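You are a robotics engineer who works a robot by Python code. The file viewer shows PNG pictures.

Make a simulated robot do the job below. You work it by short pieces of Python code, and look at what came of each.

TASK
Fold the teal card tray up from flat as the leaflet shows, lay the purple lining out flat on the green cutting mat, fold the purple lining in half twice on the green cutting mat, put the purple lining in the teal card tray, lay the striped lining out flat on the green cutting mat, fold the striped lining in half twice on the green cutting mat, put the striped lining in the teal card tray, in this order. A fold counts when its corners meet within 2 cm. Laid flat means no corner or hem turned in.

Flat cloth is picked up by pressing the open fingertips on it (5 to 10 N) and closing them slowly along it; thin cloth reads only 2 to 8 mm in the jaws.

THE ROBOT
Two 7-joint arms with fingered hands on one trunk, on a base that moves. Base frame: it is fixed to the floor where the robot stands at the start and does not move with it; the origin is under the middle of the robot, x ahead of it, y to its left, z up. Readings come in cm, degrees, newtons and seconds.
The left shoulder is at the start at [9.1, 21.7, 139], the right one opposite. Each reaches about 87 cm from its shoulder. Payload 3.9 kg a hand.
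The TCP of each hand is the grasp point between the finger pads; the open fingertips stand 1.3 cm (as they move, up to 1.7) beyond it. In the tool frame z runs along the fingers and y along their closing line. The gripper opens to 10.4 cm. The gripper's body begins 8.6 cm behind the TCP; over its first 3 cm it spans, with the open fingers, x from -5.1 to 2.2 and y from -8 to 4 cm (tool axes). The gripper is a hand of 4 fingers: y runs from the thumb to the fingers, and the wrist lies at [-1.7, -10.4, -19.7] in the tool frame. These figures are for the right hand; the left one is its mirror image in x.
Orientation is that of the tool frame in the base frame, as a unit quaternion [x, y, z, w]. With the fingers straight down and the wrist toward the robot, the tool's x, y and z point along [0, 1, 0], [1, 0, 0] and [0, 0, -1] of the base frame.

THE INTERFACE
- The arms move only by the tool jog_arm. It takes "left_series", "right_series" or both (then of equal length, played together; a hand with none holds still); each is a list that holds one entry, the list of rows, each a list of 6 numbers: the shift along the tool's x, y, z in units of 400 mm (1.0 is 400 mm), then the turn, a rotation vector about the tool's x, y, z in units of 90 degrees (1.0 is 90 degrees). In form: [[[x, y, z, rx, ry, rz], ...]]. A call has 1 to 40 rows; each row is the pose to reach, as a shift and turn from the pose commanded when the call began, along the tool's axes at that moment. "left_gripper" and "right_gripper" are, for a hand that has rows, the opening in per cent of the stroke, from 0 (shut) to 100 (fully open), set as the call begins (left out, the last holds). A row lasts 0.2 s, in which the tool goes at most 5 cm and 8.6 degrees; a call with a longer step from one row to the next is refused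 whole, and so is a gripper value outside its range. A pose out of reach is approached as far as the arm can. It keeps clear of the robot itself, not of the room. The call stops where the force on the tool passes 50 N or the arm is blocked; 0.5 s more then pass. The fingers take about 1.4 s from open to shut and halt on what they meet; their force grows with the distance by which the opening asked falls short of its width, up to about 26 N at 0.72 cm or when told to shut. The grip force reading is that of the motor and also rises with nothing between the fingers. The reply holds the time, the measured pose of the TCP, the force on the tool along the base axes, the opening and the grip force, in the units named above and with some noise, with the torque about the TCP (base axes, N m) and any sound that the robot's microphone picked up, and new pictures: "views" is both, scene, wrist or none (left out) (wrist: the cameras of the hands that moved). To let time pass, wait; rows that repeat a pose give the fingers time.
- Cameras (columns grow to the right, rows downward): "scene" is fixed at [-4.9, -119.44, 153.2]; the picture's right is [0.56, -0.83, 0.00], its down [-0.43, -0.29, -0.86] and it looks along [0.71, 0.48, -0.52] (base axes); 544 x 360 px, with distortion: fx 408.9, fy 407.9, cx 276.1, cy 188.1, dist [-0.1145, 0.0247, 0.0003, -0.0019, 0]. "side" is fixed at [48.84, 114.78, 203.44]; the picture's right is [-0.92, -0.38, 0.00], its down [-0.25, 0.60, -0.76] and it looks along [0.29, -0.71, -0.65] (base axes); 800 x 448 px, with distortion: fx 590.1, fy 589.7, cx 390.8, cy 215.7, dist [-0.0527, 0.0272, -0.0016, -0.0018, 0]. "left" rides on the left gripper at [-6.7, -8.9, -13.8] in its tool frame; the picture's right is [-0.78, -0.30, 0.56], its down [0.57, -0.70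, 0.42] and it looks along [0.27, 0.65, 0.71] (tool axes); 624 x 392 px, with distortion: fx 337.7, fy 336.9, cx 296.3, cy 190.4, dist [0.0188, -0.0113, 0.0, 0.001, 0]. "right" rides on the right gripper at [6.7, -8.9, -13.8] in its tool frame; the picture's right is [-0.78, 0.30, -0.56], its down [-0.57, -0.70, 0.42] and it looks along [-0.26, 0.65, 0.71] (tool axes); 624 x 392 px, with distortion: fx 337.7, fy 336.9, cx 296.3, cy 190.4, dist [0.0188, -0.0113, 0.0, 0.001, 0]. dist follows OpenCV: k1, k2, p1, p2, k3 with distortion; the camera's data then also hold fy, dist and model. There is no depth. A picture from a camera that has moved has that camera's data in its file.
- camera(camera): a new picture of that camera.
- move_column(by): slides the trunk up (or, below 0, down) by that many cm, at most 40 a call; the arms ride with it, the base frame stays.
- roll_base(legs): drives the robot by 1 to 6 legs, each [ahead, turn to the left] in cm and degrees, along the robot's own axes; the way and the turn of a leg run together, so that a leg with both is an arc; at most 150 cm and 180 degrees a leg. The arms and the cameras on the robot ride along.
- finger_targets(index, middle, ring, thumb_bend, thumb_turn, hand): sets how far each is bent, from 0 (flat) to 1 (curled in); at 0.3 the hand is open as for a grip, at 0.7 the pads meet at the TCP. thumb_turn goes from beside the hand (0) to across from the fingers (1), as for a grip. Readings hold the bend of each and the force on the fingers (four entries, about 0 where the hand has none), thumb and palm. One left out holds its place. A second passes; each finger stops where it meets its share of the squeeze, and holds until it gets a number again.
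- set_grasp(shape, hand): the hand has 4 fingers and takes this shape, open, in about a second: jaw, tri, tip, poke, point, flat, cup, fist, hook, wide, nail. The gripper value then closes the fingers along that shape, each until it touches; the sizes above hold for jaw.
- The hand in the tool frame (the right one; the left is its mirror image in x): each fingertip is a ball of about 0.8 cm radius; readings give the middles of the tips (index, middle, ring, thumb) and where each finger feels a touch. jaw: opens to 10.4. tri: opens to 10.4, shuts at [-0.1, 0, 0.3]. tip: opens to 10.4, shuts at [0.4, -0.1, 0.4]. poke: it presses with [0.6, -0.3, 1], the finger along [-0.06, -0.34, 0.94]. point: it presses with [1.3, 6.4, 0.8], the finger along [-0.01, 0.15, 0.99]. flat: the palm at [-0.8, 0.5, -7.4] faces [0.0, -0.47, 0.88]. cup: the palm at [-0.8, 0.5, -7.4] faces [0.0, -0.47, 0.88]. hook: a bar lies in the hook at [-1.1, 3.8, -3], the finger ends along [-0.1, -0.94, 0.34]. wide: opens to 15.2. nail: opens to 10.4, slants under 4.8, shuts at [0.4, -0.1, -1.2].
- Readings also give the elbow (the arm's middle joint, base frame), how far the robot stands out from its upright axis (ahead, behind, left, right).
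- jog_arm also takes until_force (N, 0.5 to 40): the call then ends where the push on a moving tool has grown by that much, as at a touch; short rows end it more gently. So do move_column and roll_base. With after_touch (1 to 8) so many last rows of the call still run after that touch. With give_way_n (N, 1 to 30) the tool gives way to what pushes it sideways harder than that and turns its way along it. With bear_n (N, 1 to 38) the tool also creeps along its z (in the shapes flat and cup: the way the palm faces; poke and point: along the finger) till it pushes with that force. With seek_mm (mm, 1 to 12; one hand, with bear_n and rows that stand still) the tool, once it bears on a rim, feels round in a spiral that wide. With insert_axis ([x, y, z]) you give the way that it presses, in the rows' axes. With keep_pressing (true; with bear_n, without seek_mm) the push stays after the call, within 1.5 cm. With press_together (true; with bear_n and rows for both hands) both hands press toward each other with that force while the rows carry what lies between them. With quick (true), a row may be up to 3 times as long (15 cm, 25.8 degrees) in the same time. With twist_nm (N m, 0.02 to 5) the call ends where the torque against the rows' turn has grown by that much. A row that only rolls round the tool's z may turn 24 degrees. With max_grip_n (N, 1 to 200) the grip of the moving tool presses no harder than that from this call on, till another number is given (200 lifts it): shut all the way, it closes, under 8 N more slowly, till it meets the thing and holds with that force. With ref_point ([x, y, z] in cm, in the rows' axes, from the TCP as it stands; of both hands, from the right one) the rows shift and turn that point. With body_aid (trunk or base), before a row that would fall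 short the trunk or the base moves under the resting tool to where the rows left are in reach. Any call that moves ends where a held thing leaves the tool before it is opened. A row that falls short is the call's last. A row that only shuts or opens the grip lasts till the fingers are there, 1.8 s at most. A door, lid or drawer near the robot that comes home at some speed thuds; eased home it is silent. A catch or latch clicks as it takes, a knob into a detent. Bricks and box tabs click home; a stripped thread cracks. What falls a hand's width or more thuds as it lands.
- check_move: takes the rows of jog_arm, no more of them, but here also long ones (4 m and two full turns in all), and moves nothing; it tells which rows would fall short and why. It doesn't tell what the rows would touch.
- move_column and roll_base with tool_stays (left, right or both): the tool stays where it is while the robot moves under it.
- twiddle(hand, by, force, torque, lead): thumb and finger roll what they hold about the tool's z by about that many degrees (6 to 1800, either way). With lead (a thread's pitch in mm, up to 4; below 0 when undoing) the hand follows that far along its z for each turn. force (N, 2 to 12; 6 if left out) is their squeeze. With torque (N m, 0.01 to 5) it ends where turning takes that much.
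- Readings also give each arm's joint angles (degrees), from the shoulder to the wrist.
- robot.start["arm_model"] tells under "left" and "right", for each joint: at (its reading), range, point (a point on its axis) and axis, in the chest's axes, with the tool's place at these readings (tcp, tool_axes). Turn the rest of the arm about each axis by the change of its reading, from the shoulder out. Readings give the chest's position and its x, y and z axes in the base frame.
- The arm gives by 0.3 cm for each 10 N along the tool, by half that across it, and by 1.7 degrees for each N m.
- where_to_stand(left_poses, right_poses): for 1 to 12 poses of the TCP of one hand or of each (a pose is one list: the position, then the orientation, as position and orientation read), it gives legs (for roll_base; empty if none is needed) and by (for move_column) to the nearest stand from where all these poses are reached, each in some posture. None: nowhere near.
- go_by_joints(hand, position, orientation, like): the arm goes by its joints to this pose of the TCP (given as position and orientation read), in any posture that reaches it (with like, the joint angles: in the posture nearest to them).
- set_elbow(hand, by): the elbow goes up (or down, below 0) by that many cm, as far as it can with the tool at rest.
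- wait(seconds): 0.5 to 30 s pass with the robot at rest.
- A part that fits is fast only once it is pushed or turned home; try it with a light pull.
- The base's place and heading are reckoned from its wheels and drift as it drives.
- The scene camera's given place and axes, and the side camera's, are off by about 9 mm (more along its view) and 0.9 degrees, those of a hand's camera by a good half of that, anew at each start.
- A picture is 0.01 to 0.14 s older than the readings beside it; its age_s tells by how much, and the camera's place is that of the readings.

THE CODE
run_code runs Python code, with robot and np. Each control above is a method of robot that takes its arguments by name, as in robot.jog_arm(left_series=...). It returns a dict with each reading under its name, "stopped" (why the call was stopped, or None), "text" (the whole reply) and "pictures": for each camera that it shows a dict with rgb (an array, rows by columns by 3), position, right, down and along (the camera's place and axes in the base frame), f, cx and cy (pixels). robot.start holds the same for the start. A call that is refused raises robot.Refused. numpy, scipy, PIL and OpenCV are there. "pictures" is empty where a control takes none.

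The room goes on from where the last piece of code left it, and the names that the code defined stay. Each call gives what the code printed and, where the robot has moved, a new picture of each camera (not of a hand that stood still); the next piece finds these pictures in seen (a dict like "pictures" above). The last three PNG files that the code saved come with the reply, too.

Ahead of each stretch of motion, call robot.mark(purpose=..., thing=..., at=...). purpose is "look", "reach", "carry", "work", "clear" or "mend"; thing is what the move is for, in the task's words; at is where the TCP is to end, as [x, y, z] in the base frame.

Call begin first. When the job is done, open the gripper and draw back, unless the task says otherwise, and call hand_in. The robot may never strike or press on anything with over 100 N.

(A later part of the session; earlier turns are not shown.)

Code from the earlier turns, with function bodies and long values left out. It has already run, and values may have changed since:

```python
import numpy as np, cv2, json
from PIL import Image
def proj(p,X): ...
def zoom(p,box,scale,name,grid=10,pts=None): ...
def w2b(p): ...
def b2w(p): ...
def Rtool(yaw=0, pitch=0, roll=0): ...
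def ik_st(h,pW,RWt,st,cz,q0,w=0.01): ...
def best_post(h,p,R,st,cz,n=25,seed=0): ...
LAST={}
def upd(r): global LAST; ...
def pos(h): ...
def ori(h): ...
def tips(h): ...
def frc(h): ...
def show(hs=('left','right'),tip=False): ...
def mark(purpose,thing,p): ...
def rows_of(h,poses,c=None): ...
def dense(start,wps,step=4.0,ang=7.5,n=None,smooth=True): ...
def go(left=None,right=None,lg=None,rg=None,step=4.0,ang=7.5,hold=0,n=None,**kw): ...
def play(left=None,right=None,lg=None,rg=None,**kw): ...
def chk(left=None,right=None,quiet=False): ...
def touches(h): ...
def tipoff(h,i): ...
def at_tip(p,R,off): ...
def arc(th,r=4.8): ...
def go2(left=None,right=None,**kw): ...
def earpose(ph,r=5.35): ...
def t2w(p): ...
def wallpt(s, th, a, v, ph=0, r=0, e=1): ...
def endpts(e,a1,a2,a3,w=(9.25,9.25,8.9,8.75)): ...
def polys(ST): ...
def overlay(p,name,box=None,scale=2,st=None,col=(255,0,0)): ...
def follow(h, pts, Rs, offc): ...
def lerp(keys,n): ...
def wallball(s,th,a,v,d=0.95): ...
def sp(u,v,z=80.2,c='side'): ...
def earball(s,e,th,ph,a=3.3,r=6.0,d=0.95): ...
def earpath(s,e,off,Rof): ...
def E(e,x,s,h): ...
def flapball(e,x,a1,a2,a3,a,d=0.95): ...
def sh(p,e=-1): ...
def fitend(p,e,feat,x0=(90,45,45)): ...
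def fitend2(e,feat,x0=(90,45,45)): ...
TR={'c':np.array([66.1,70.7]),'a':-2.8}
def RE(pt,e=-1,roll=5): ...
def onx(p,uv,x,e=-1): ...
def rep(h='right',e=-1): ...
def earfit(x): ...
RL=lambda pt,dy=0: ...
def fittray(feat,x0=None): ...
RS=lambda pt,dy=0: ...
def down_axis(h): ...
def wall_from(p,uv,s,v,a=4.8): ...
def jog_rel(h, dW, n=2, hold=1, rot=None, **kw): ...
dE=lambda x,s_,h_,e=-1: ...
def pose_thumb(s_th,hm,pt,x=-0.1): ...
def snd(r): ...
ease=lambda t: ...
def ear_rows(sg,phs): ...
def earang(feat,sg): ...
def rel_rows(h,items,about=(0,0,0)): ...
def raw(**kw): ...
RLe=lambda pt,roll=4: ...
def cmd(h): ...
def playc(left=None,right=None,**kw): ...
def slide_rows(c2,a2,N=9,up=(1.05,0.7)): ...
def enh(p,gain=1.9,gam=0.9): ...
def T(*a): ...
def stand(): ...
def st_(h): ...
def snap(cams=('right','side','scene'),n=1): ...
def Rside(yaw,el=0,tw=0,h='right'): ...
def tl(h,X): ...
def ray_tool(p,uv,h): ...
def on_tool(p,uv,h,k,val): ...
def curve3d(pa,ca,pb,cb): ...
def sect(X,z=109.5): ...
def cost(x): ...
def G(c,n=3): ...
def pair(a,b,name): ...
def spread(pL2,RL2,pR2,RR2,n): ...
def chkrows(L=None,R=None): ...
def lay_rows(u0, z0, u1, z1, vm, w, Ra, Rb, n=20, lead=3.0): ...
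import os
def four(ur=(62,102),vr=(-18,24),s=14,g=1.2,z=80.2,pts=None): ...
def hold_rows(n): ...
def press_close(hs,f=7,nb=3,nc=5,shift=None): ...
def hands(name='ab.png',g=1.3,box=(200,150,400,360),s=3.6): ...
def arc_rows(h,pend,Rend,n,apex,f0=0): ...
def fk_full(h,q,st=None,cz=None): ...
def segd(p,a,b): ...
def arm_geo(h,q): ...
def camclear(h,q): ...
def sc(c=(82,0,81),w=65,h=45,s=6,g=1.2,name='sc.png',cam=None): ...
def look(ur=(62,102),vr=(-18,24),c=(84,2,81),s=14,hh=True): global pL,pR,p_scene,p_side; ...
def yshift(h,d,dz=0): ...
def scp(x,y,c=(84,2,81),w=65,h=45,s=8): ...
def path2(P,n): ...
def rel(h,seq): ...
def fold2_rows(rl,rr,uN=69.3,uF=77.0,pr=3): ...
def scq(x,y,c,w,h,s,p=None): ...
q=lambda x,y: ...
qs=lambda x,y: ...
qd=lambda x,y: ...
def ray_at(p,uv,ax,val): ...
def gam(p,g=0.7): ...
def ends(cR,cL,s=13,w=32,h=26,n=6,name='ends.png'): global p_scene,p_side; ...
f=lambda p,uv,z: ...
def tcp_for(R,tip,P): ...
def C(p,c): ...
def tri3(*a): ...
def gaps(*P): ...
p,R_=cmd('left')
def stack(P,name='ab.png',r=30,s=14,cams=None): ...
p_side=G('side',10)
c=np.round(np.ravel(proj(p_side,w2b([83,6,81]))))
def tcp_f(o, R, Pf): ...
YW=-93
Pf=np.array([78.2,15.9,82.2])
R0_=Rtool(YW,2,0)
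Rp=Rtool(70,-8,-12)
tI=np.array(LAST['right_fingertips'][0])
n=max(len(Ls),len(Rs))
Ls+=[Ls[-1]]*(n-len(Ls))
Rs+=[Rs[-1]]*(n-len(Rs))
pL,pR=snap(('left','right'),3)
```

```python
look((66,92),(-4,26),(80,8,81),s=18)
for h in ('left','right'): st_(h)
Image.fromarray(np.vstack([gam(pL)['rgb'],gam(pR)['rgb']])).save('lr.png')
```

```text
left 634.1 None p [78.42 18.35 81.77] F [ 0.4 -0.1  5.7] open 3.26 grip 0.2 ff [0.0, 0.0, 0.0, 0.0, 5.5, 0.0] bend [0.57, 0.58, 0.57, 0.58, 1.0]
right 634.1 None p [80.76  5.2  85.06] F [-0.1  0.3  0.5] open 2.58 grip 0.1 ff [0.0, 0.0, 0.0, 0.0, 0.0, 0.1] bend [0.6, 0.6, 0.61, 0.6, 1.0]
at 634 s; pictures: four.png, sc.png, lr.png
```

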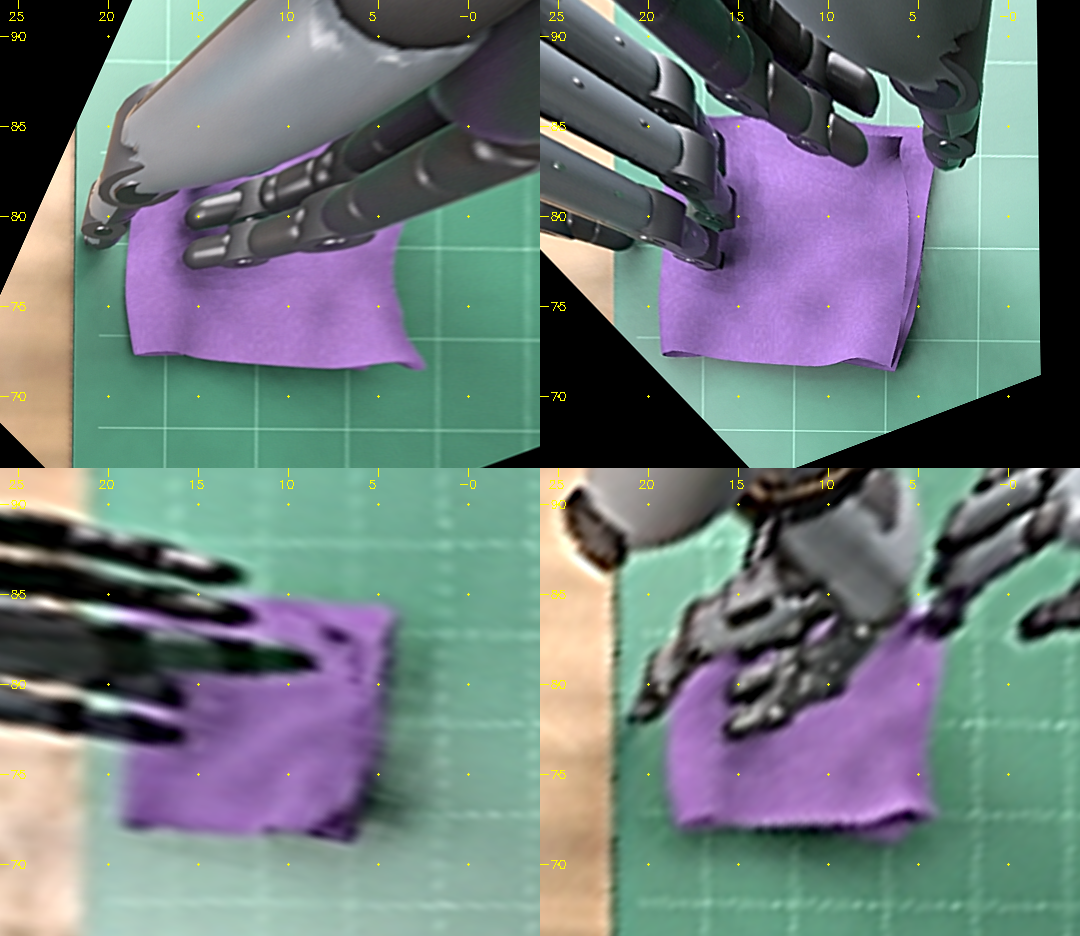

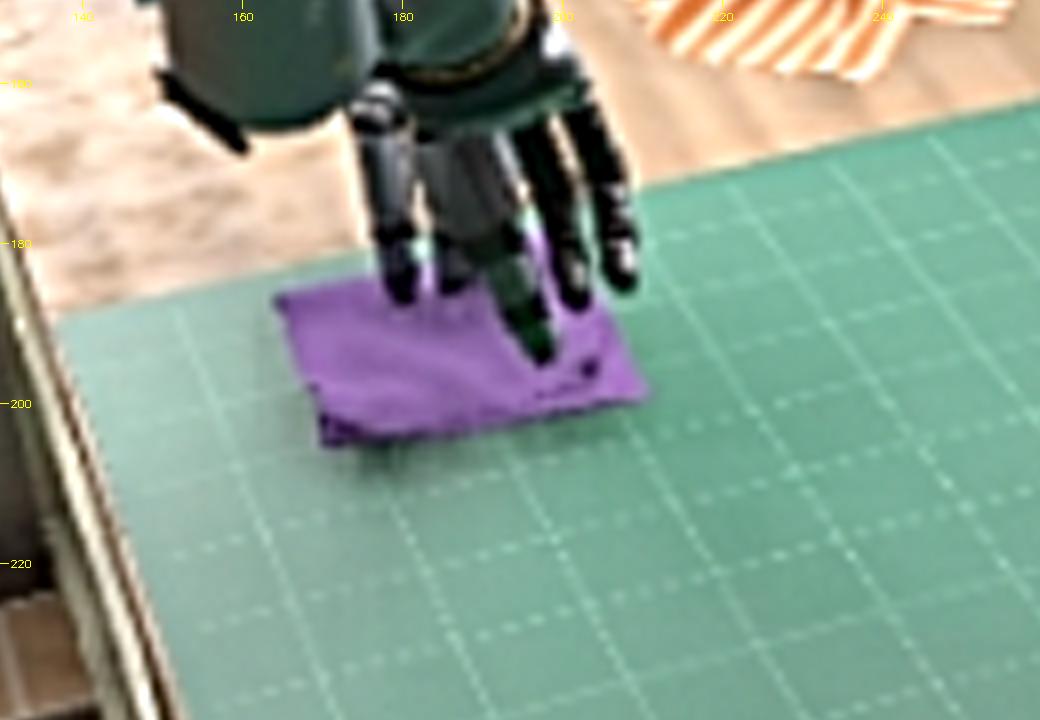

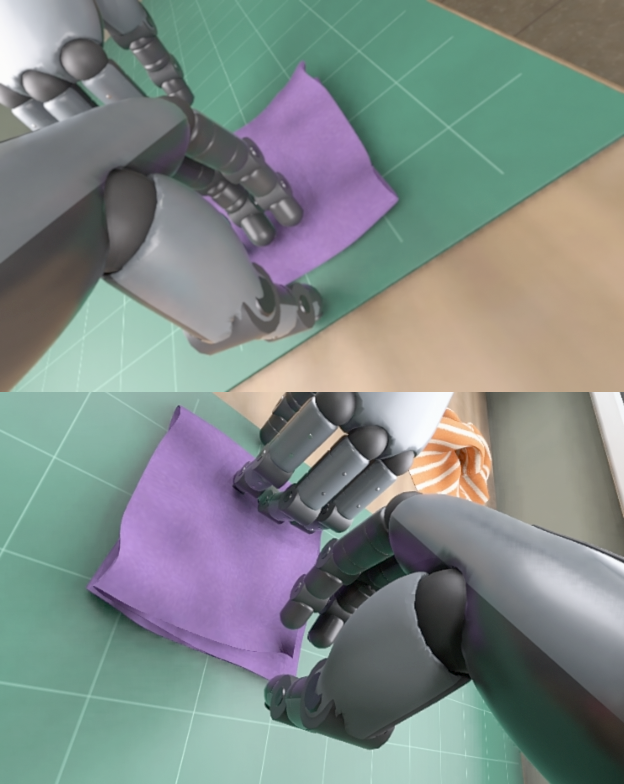

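```python
pR=G('right',6)
zoom(gam(pR,0.75),(220,210,340,310),9,'z.png',10)
print(tips('right'));print(tips('left'))
```

```text
[[80.75578407  7.31872868 84.19212964]
 [82.48629321  6.62860978 84.63084825]
 [84.29899361  6.04845338 85.34822947]
 [80.17190998  3.21620851 85.00534506]]
[[77.3757396  15.92969922 81.41630523]
 [79.43629374 15.88690968 81.44925535]
 [81.49876482 15.67799903 81.60790392]
 [78.46472015 20.83319687 81.39551706]]
at 634 s; pictures: z.png
```

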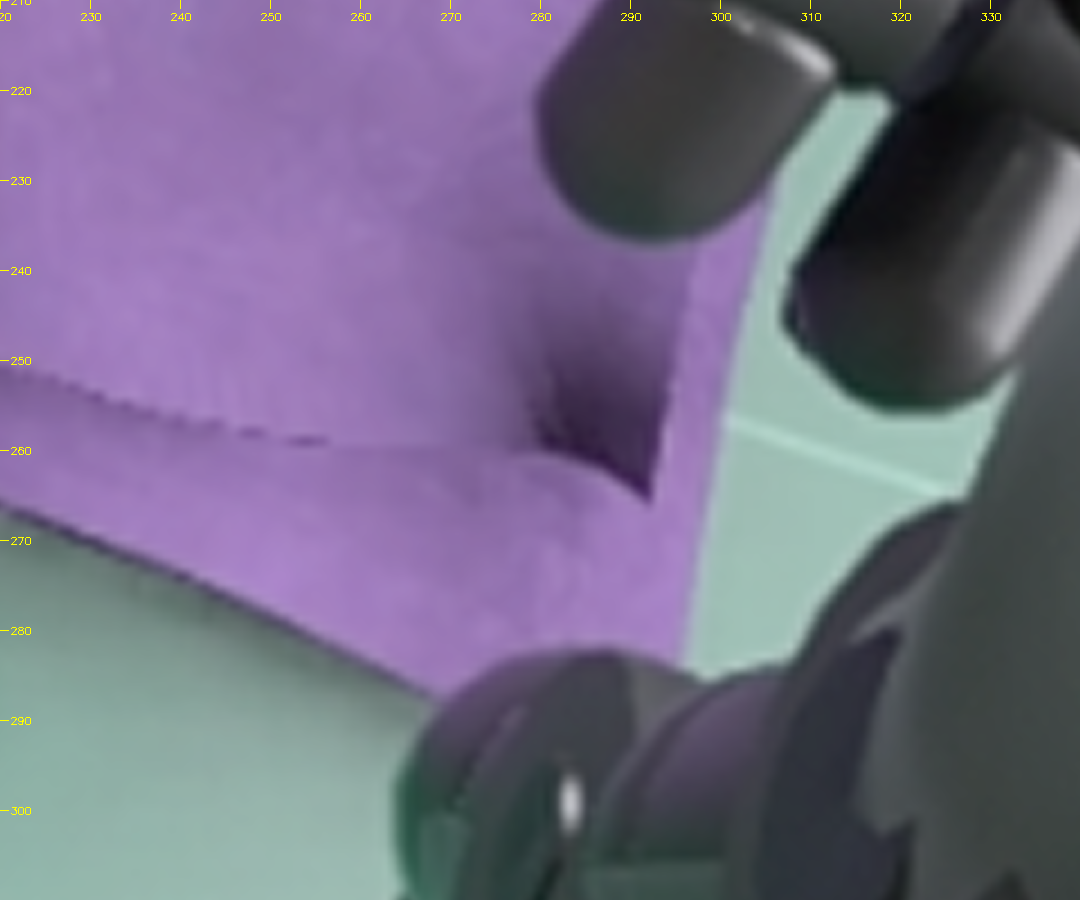

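```python
R_=cmd('right')[1];ti=np.array(LAST['right_fingertips'][0])
print(ti)
mark('mend','purple lining',tcp_for(R_,ti,(83.6,5.2,81.45)))
seq=[(80.9,7.6,83.0),(81.2,7.6,82.1),(81.7,7.1,81.75),(82.3,6.5,81.55),(82.9,5.9,81.45),(83.5,5.3,81.4),(83.6,5.2,81.4)]
rows=[(tcp_for(R_,ti,P),R_) for P in seq]
play(None,rows);st_('right');st_('left');print(tips('right'))
pR=G('right',4);zoom(gam(pR,0.75),(200,150,400,330),5,'z.png',10)
```

```text
[0.83 2.09 0.41]
  > stops so far: 2, the hardest at 80 N
right 636.6 None p [83.87  3.26 82.27] F [ 0.7  0.6 -0.3] open 2.58 grip 0.1 ff [0.1, 0.0, 0.0, 0.0, 0.0, 0.1] bend [0.6, 0.6, 0.61, 0.6, 1.0]
left 636.6 None p [78.42 18.3  81.79] F [0.7 0.2 7.3] open 3.28 grip 0.1 ff [0.0, 0.1, 0.0, 0.1, 7.0, 0.1] bend [0.58, 0.57, 0.57, 0.58, 1.0]
[[83.86705473  5.37978274 81.40591771]
 [85.59844622  4.68872942 81.83965593]
 [87.4126422   4.10713377 82.55207396]
 [83.28456551  1.27586895 82.21307192]]
at 637 s; pictures: scene, right, side, z.png
```

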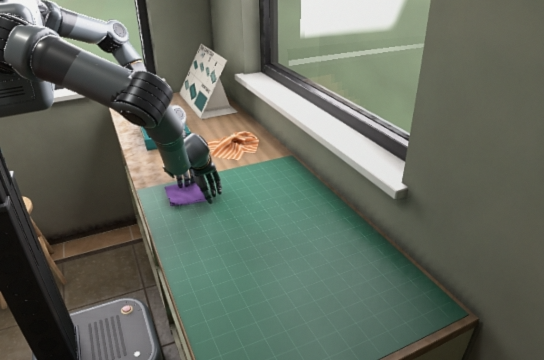

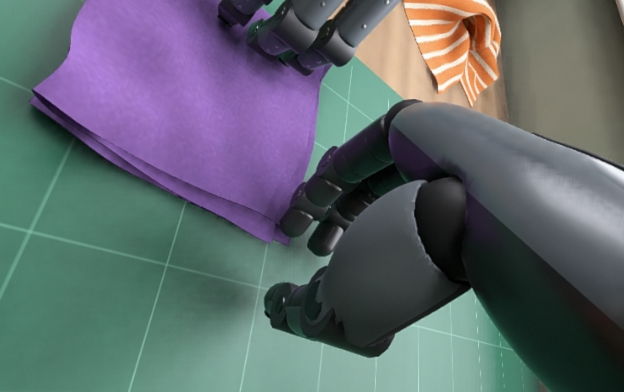

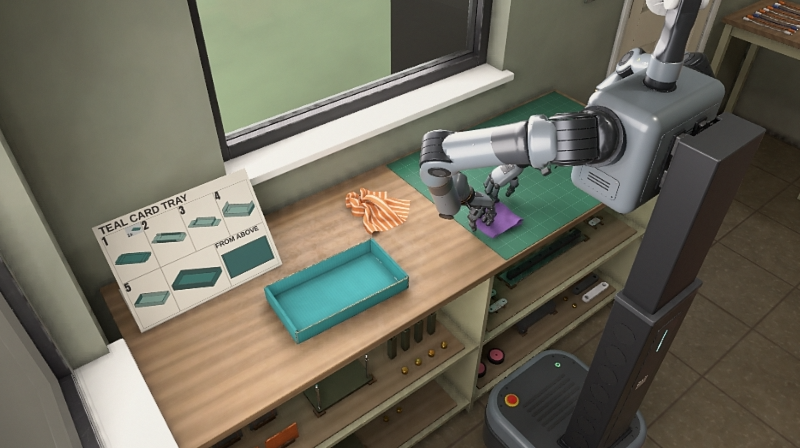

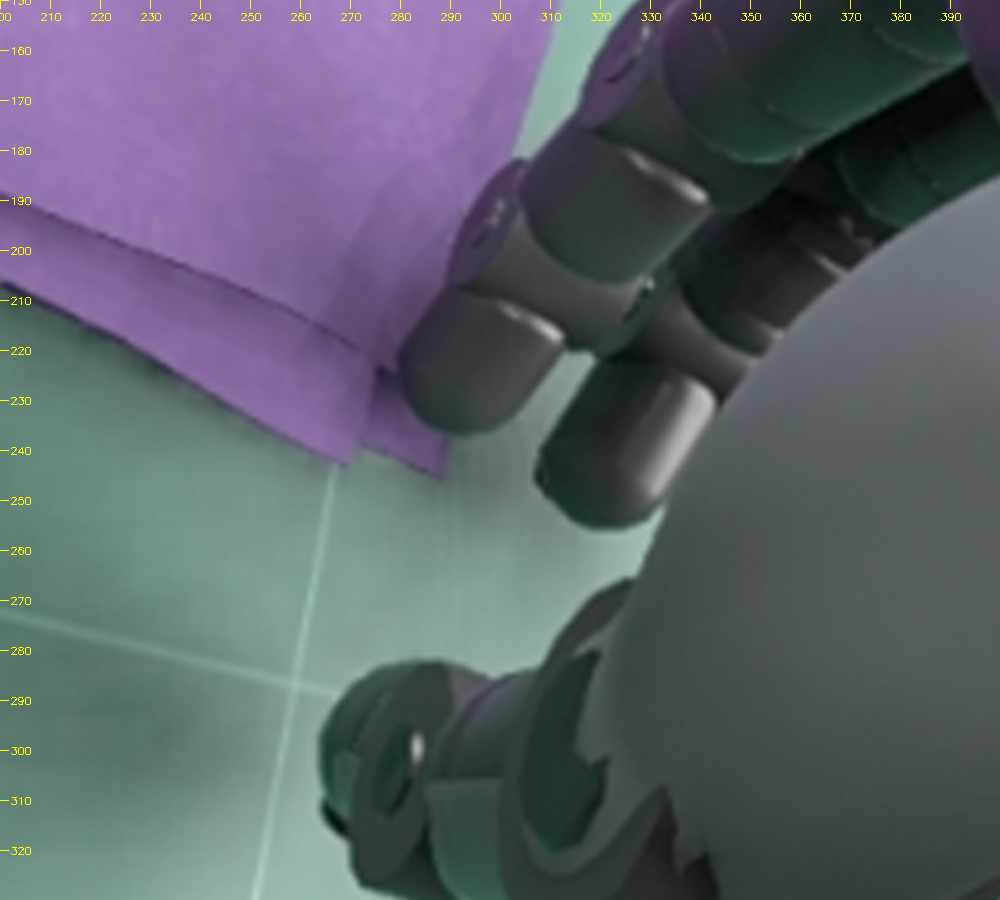

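```python
mark('clear','purple lining',(85,-1,88))
p_,R_=cmd('right')
go2(right=[(p_+np.array([0.5,-0.5,1.2]),R_),((85,-1,88),Rtool(80,12,-3))],step=2.5);st_('right')
pL,pR,p_side,p_scene=snap(('left','right','side','scene'),4)
four((66,92),(-4,26),18)
c=np.ravel(proj(pR,w2b([83.5,5,80.5])));print(c)
zoom(gam(pR,0.75),(c[0]-50,c[1]-40,c[0]+50,c[1]+40),10,'z.png',10)
```

```text
> stops so far: 2, the hardest at 80 N
right 638.0 None p [84.88 -0.97 88.29] F [-0.3  0.7 -0.1] open 2.58 grip 0.2 ff [0.0, 0.0, 0.1, 0.0, 0.0, 0.0] bend [0.6, 0.6, 0.61, 0.6, 1.0]
[219.80977543 225.83283928]
at 638 s; pictures: scene, right, side, four.png, z.png
```

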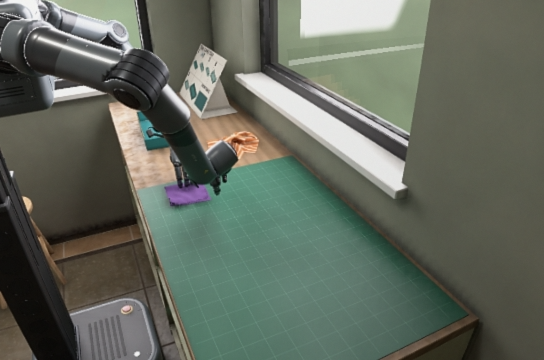

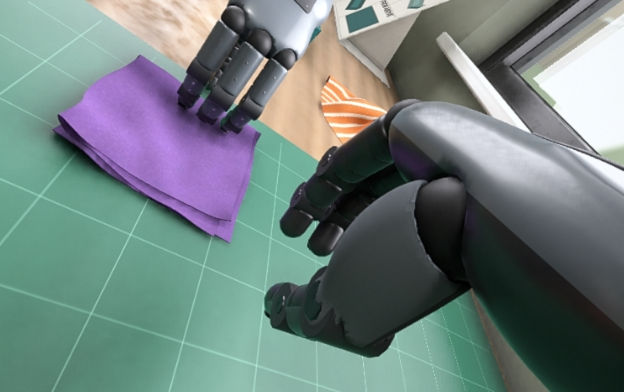

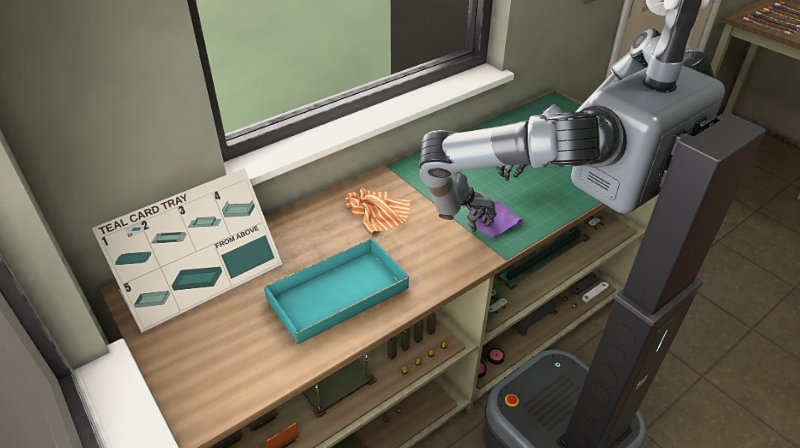

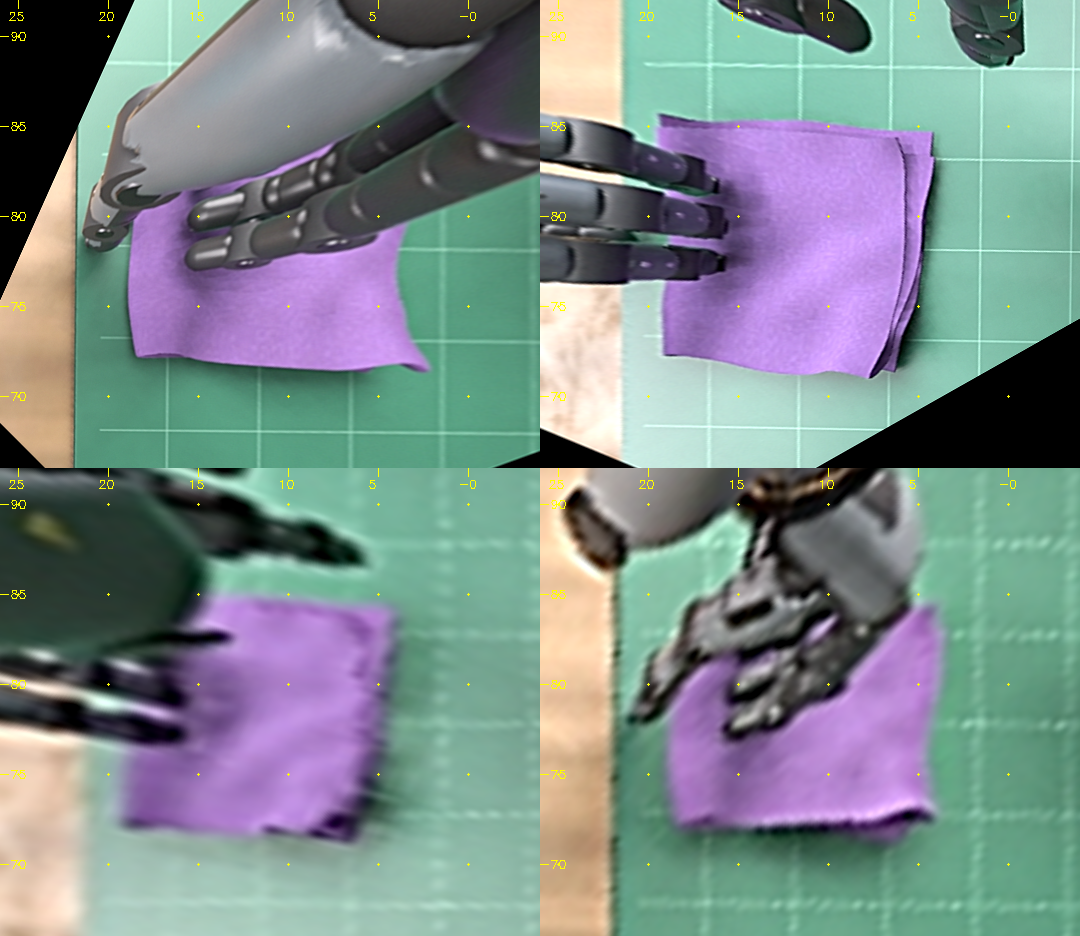

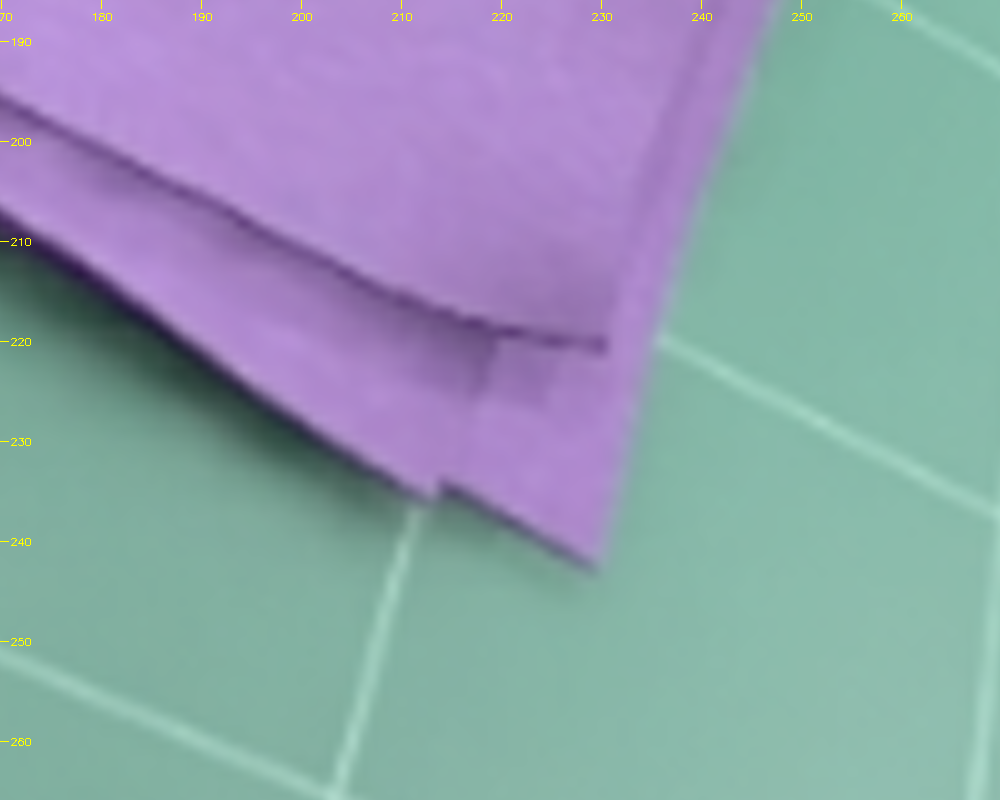

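```python
for z in (80.6,81.0,81.3,81.6): print('A',z,ray_at(pR,(230.7,220.6),2,z))
for z in (80.4,80.7): print('B',z,ray_at(pR,(212.7,236.2),2,z))
print('C',ray_at(pR,(229.6,243),2,80.25))
print(b2w(np.array(pR['position'])))
sc((83,5,81),w=20,h=15,s=24,g=1.0)
pRa=pR
```

```text
A 80.6 [84.2  5.9 80.6]
A 81.0 [84.   5.5 81. ]
A 81.3 [83.9  5.2 81.3]
A 81.6 [83.8  5.  81.6]
B 80.4 [83.2  3.9 80.4]
B 80.7 [83.1  3.7 80.7]
C [84.7  4.1 80.2]
[ 75.66068366 -11.06306917  99.49088744]
at 638 s; pictures: sc.png
```

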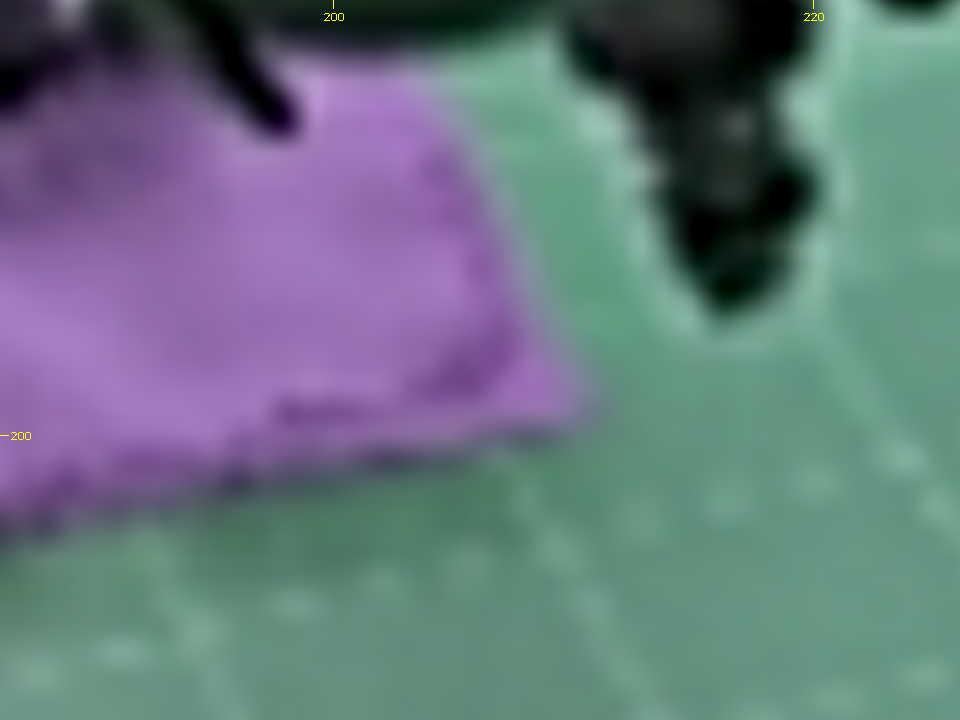

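```python
def tchk(wps,h='left'):
    L=dense(cmd(h),wps,12,24)
    t=robot.check_move(**{h+'_series':[rows_of(h,L)]})['text']
    return len(L),t
for yaw,P,pit in ((86,(82.3,72,83),20),(86,(82.3,72,83),5),(-4,(78.3,77.5,83),5),(-4,(77.3,60,83),5),(86,(81.4,56.5,83),5)):
    wps=[((78.4,20,98),Rtool(-93,0,0)),((78,40,100),Rtool(-20,0,0)),((P[0],P[1]+8*(yaw>0),96),Rtool(yaw,0,0)),(P,Rtool(yaw,pit,0))]
    n,t=tchk(wps);print(yaw,P,pit,n,t,'\n')
print(TR if 'TR' in globals() else None)
print({k:LAST[k] for k in LAST if 'joint' in k or 'chest' in k})
```

```text
86 (82.3, 72, 83) 20 11 every row is in reach
left fingertips at the last pose, as now bent (base frame): [[109.5, 22.4, 83.6], [107.9, 23.6, 83.6], [106.1, 24.7, 83.9], [106.1, 19.1, 82.0]] 

86 (82.3, 72, 83) 5 11 every row is in reach
left fingertips at the last pose, as now bent (base frame): [[109.5, 22.5, 82.9], [107.9, 23.7, 82.9], [106.1, 24.8, 83.2], [106.0, 18.9, 82.6]] 

-4 (78.3, 77.5, 83) 5 9 every row is in reach
left fingertips at the last pose, as now bent (base frame): [[108.2, 25.6, 82.9], [109.4, 27.2, 82.9], [110.6, 29.0, 83.3], [104.7, 29.1, 82.6]] 

-4 (77.3, 60, 83) 5 8 every row is in reach
left fingertips at the last pose, as now bent (base frame): [[98.5, 11.0, 82.9], [99.7, 12.6, 82.9], [100.9, 14.4, 83.2], [95.0, 14.5, 82.5]] 

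86 (81.4, 56.5, 83) 5 11 every row is in reach
left fingertips at the last pose, as now bent (base frame): [[100.9, 9.5, 82.9], [99.3, 10.7, 82.9], [97.5, 11.9, 83.2], [97.4, 6.0, 82.5]] 

{'c': array([82.2, 68.7]), 'a': -3.9}
{'left_joint angles': [61.3, 42.1, -118.4, 78.6, -6.3, 19.0, 57.3], 'right_joint angles': [65.0, 56.3, -118.7, 87.8, 26.2, 22.9, 31.0], 'chest position': [35.96, -6.63, 136.64], 'chest axes': [[0.8619, -0.507, 0.0003], [0.507, 0.8619, -0.0001], [-0.0002, 0.0002, 1.0]], "left joints allow a turn about the tool's z of": [150.0, -180.0], "right joints allow a turn about the tool's z of": [160.0, -270.0]}
at 638 s; pictures: scene, side
```

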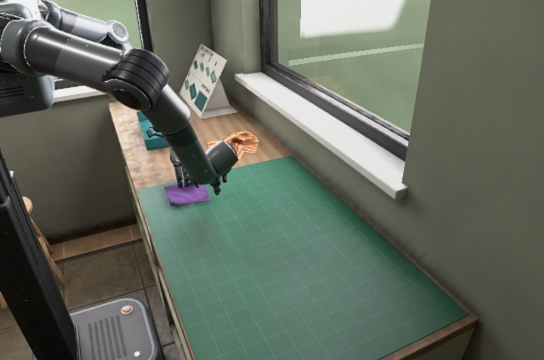

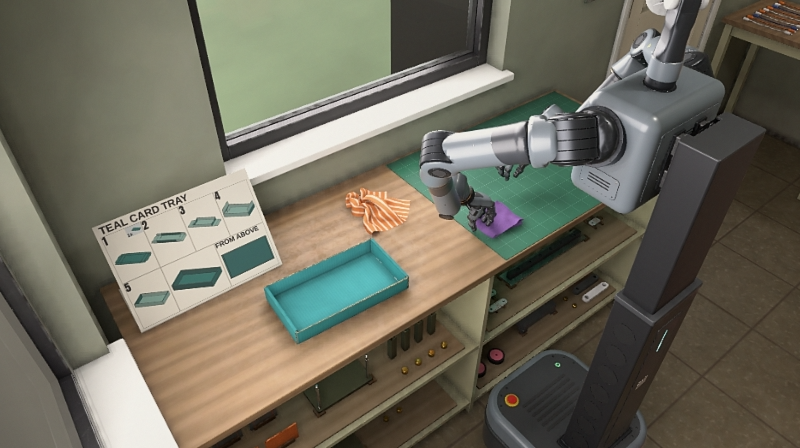

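```python
mark('clear','purple lining',pos('left')+np.array([0,0,3.0]))
p_=pos('left');R_=Rtool(-93,-3,0)
play([(p_+np.array([0,0.1,1.2]),cmd('left')[1]),(p_+np.array([0,0.2,2.4]),R_),(p_+np.array([0,0.2,3.0]),R_)],None);st_('left')
upd(robot.wait(seconds=1.5))
pL,pR,p_side,p_scene=snap(('left','right','side','scene'),4)
four((66,92),(-4,26),18)
c=np.ravel(proj(pR,w2b([80,10,80.5])));print(c)
zoom(gam(pR,0.75),(40,30,290,260),4.2,'z.png',10)
```

```text
> stops so far: 2, the hardest at 80 N
left 639.3 None p [78.37 18.53 84.53] F [-0.3 -0.4 -0.6] open 3.29 grip 0.2 ff [0.0, 0.1, 0.1, 0.1, 0.1, 0.0] bend [0.57, 0.57, 0.57, 0.57, 1.0]
[192.11186545 160.2685894 ]
at 641 s; pictures: scene, left, side, four.png, z.png
```

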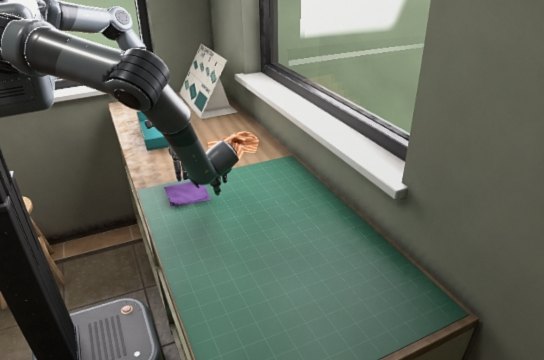

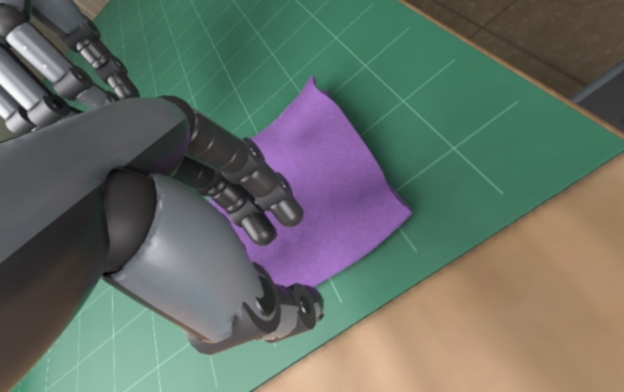

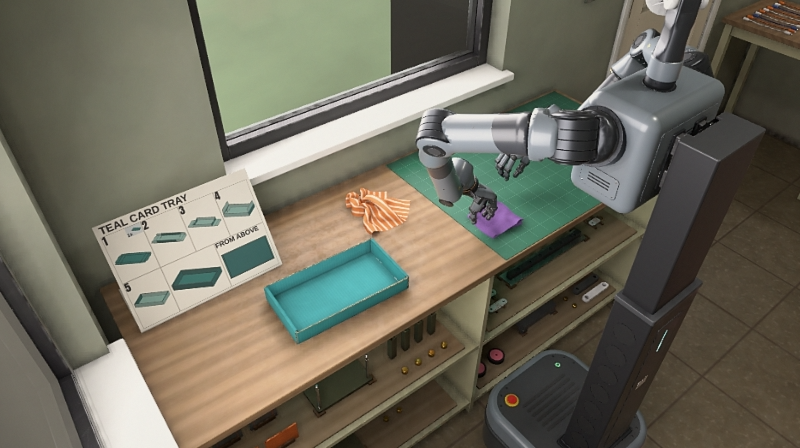

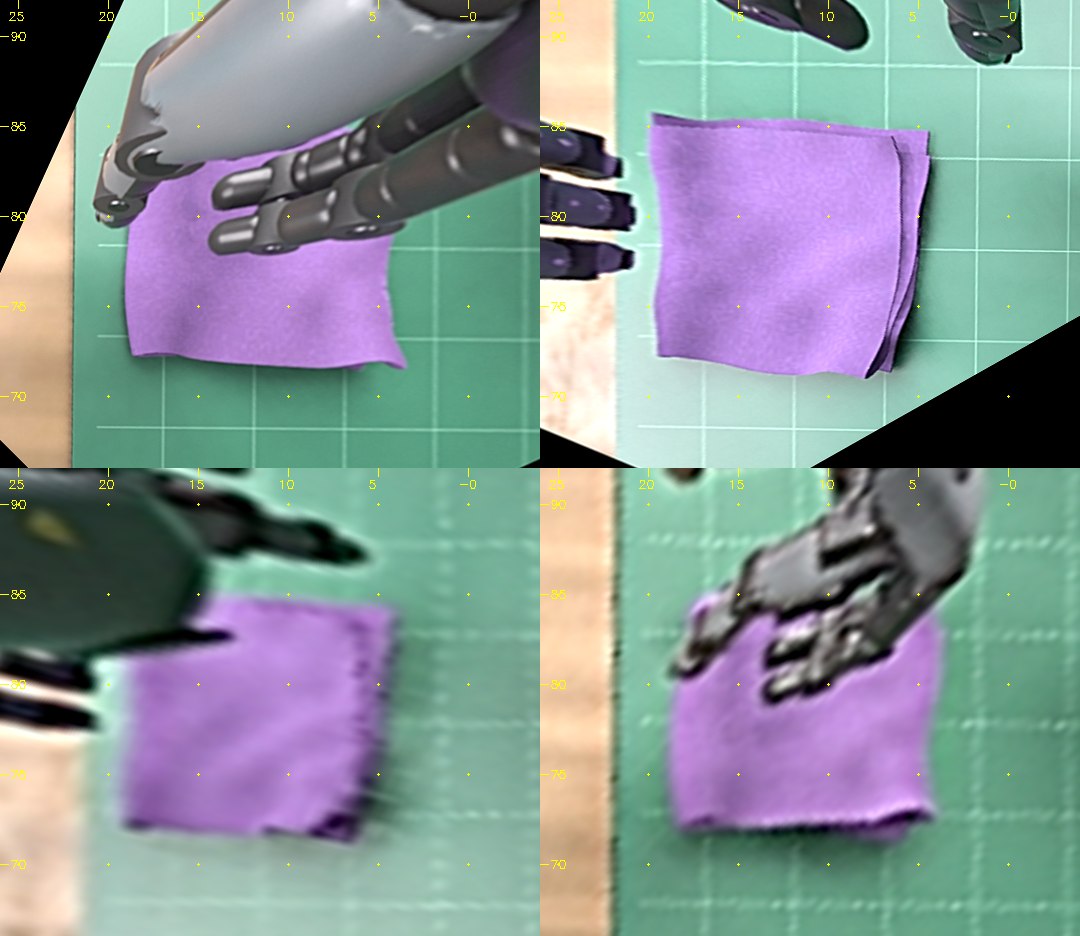

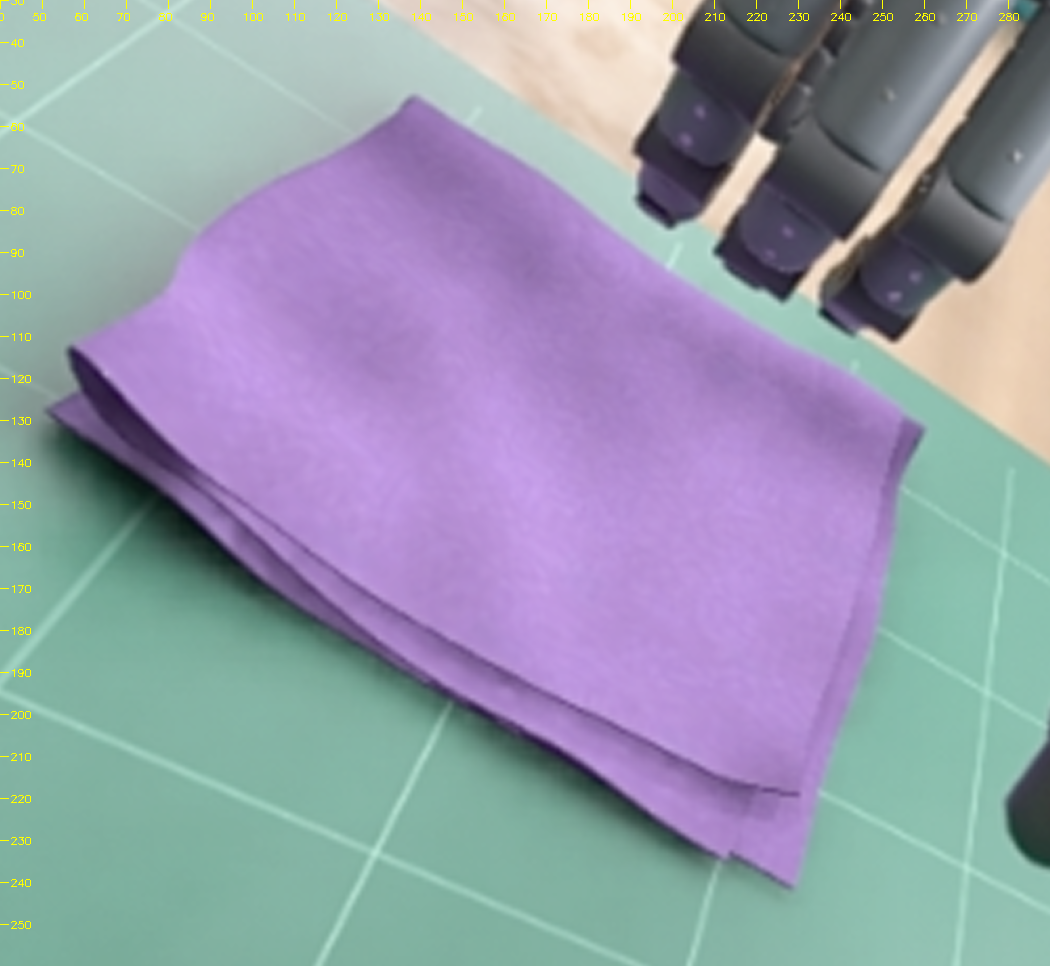

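```python
Pf=np.array([78.4,16.1,81.42]);R0_=Rtool(-93,0,0)
t0=tcp_f(3.3,R0_,Pf);print(t0)
mark('reach','purple lining',t0)
play([(t0+np.array([0,0,1.5]),R0_),(t0+np.array([0,0,0.5]),R0_),(t0+np.array([0,0,0.05]),R0_)],None);st_('left')
raw(left_series=hold_rows(3),bear_n=5);st_('left');print(tips('left'))
pL,pR=snap(('left','right'),3)
zoom(gam(pL,0.8),(200,150,420,340),4.5,'z.png',10)
```

```text
[78.52822309 18.54664236 81.84      ]
  > stops so far: 2, the hardest at 80 N
left 641.9 None p [78.43 18.56 82.14] F [0.1 0.4 0.3] open 3.29 grip 0.0 ff [0.1, 0.0, 0.0, 0.0, 0.0, 0.0] bend [0.57, 0.57, 0.57, 0.57, 1.0]
  > stops so far: 2, the hardest at 80 N
left 642.7 None p [78.44 18.54 81.8 ] F [-1.2  0.6  3.9] open 3.29 grip 0.0 ff [0.0, 0.0, 0.0, 0.1, 0.1, 0.0] bend [0.58, 0.57, 0.57, 0.57, 1.0]
[[77.36898163 16.24666935 81.39288958]
 [79.44511632 16.11869125 81.35565583]
 [81.50296379 15.85092883 81.55805914]
 [78.57486823 21.07560618 81.55631133]]
at 643 s; pictures: scene, left, side, z.png
```

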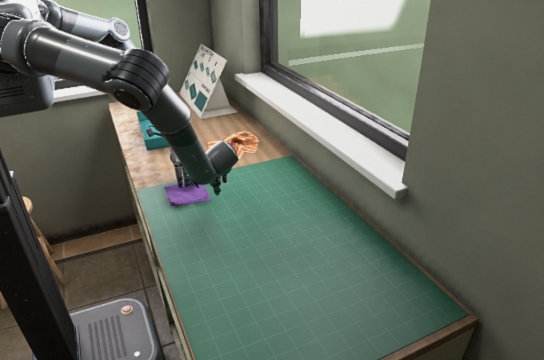

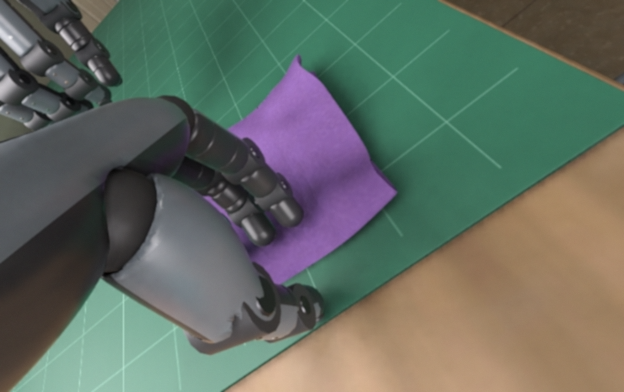

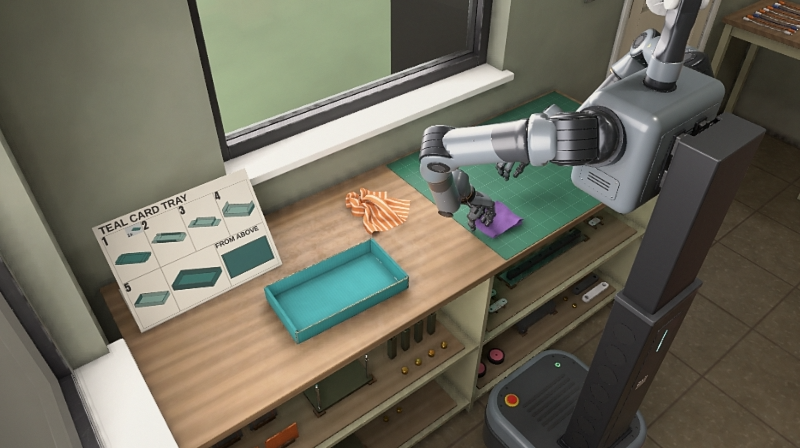

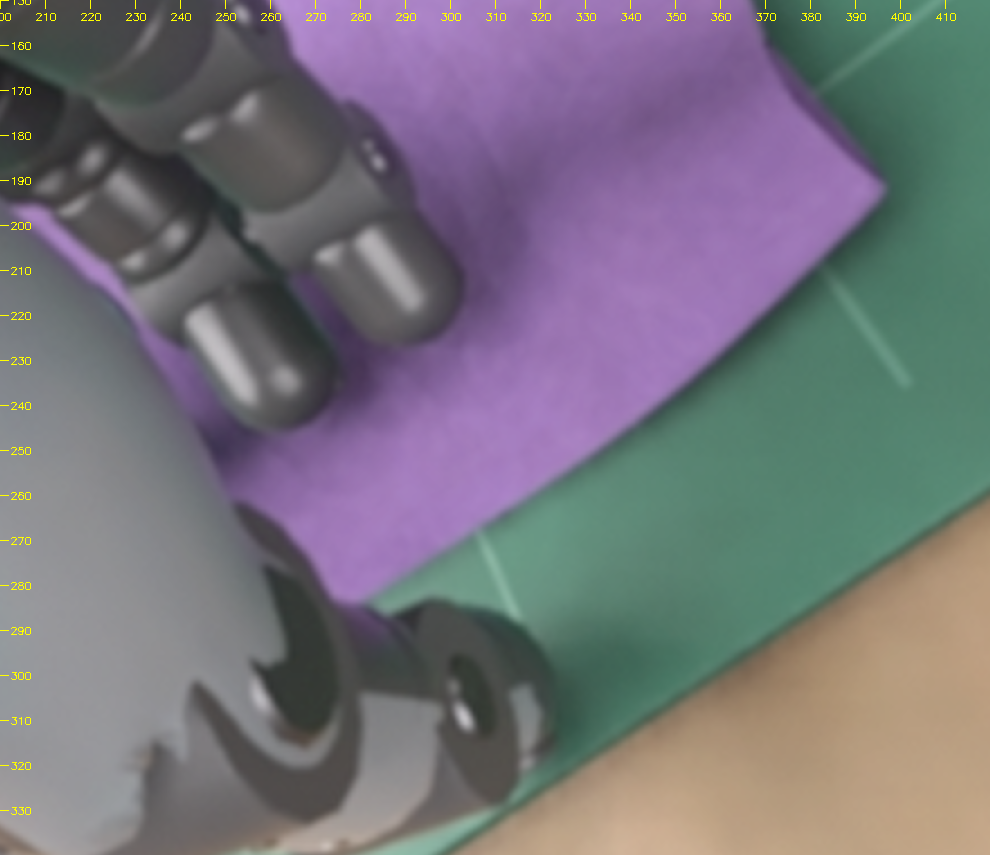

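```python
pc,Rc0=cmd('left');print(pc)
zf=(pc+Rc0.apply([0,3.3/2+0.8,0.42]))[2]  # commanded finger height
def stepp(o,pit,vf,n=2):
    R_=Rtool(-93,pit,0);t=tcp_f(o,R_,(78.4,vf,zf))
    play([(t,R_)]*n,None,lg=o/10.4*100);st_('left');print(np.round(tips('left'),2))
mark('work','purple lining',(78.5,18.5,82))
stepp(2.0,-8,16.75)
pL,pR=snap(('left','right'),3)
zoom(gam(pL,0.8),(200,150,420,340),4.5,'z.png',10)
zoom(gam(pR,0.75),(40,30,290,260),4.2,'z2.png',10)
```

```text
[78.45902718 18.53042448 81.68299273]
  > stops so far: 2, the hardest at 80 N
left 643.6 None p [78.52 18.49 81.8 ] F [ 0.2 -1.2  3.7] open 2.25 grip 3.3 ff [0.0, 0.0, 0.1, 0.0, 0.1, 0.0] bend [0.63, 0.63, 0.64, 0.62, 1.0]
[[77.58 16.92 81.27]
 [79.51 16.83 81.3 ]
 [81.52 16.73 81.49]
 [78.55 20.   81.84]]
at 644 s; pictures: scene, left, side, z.png, z2.png
```

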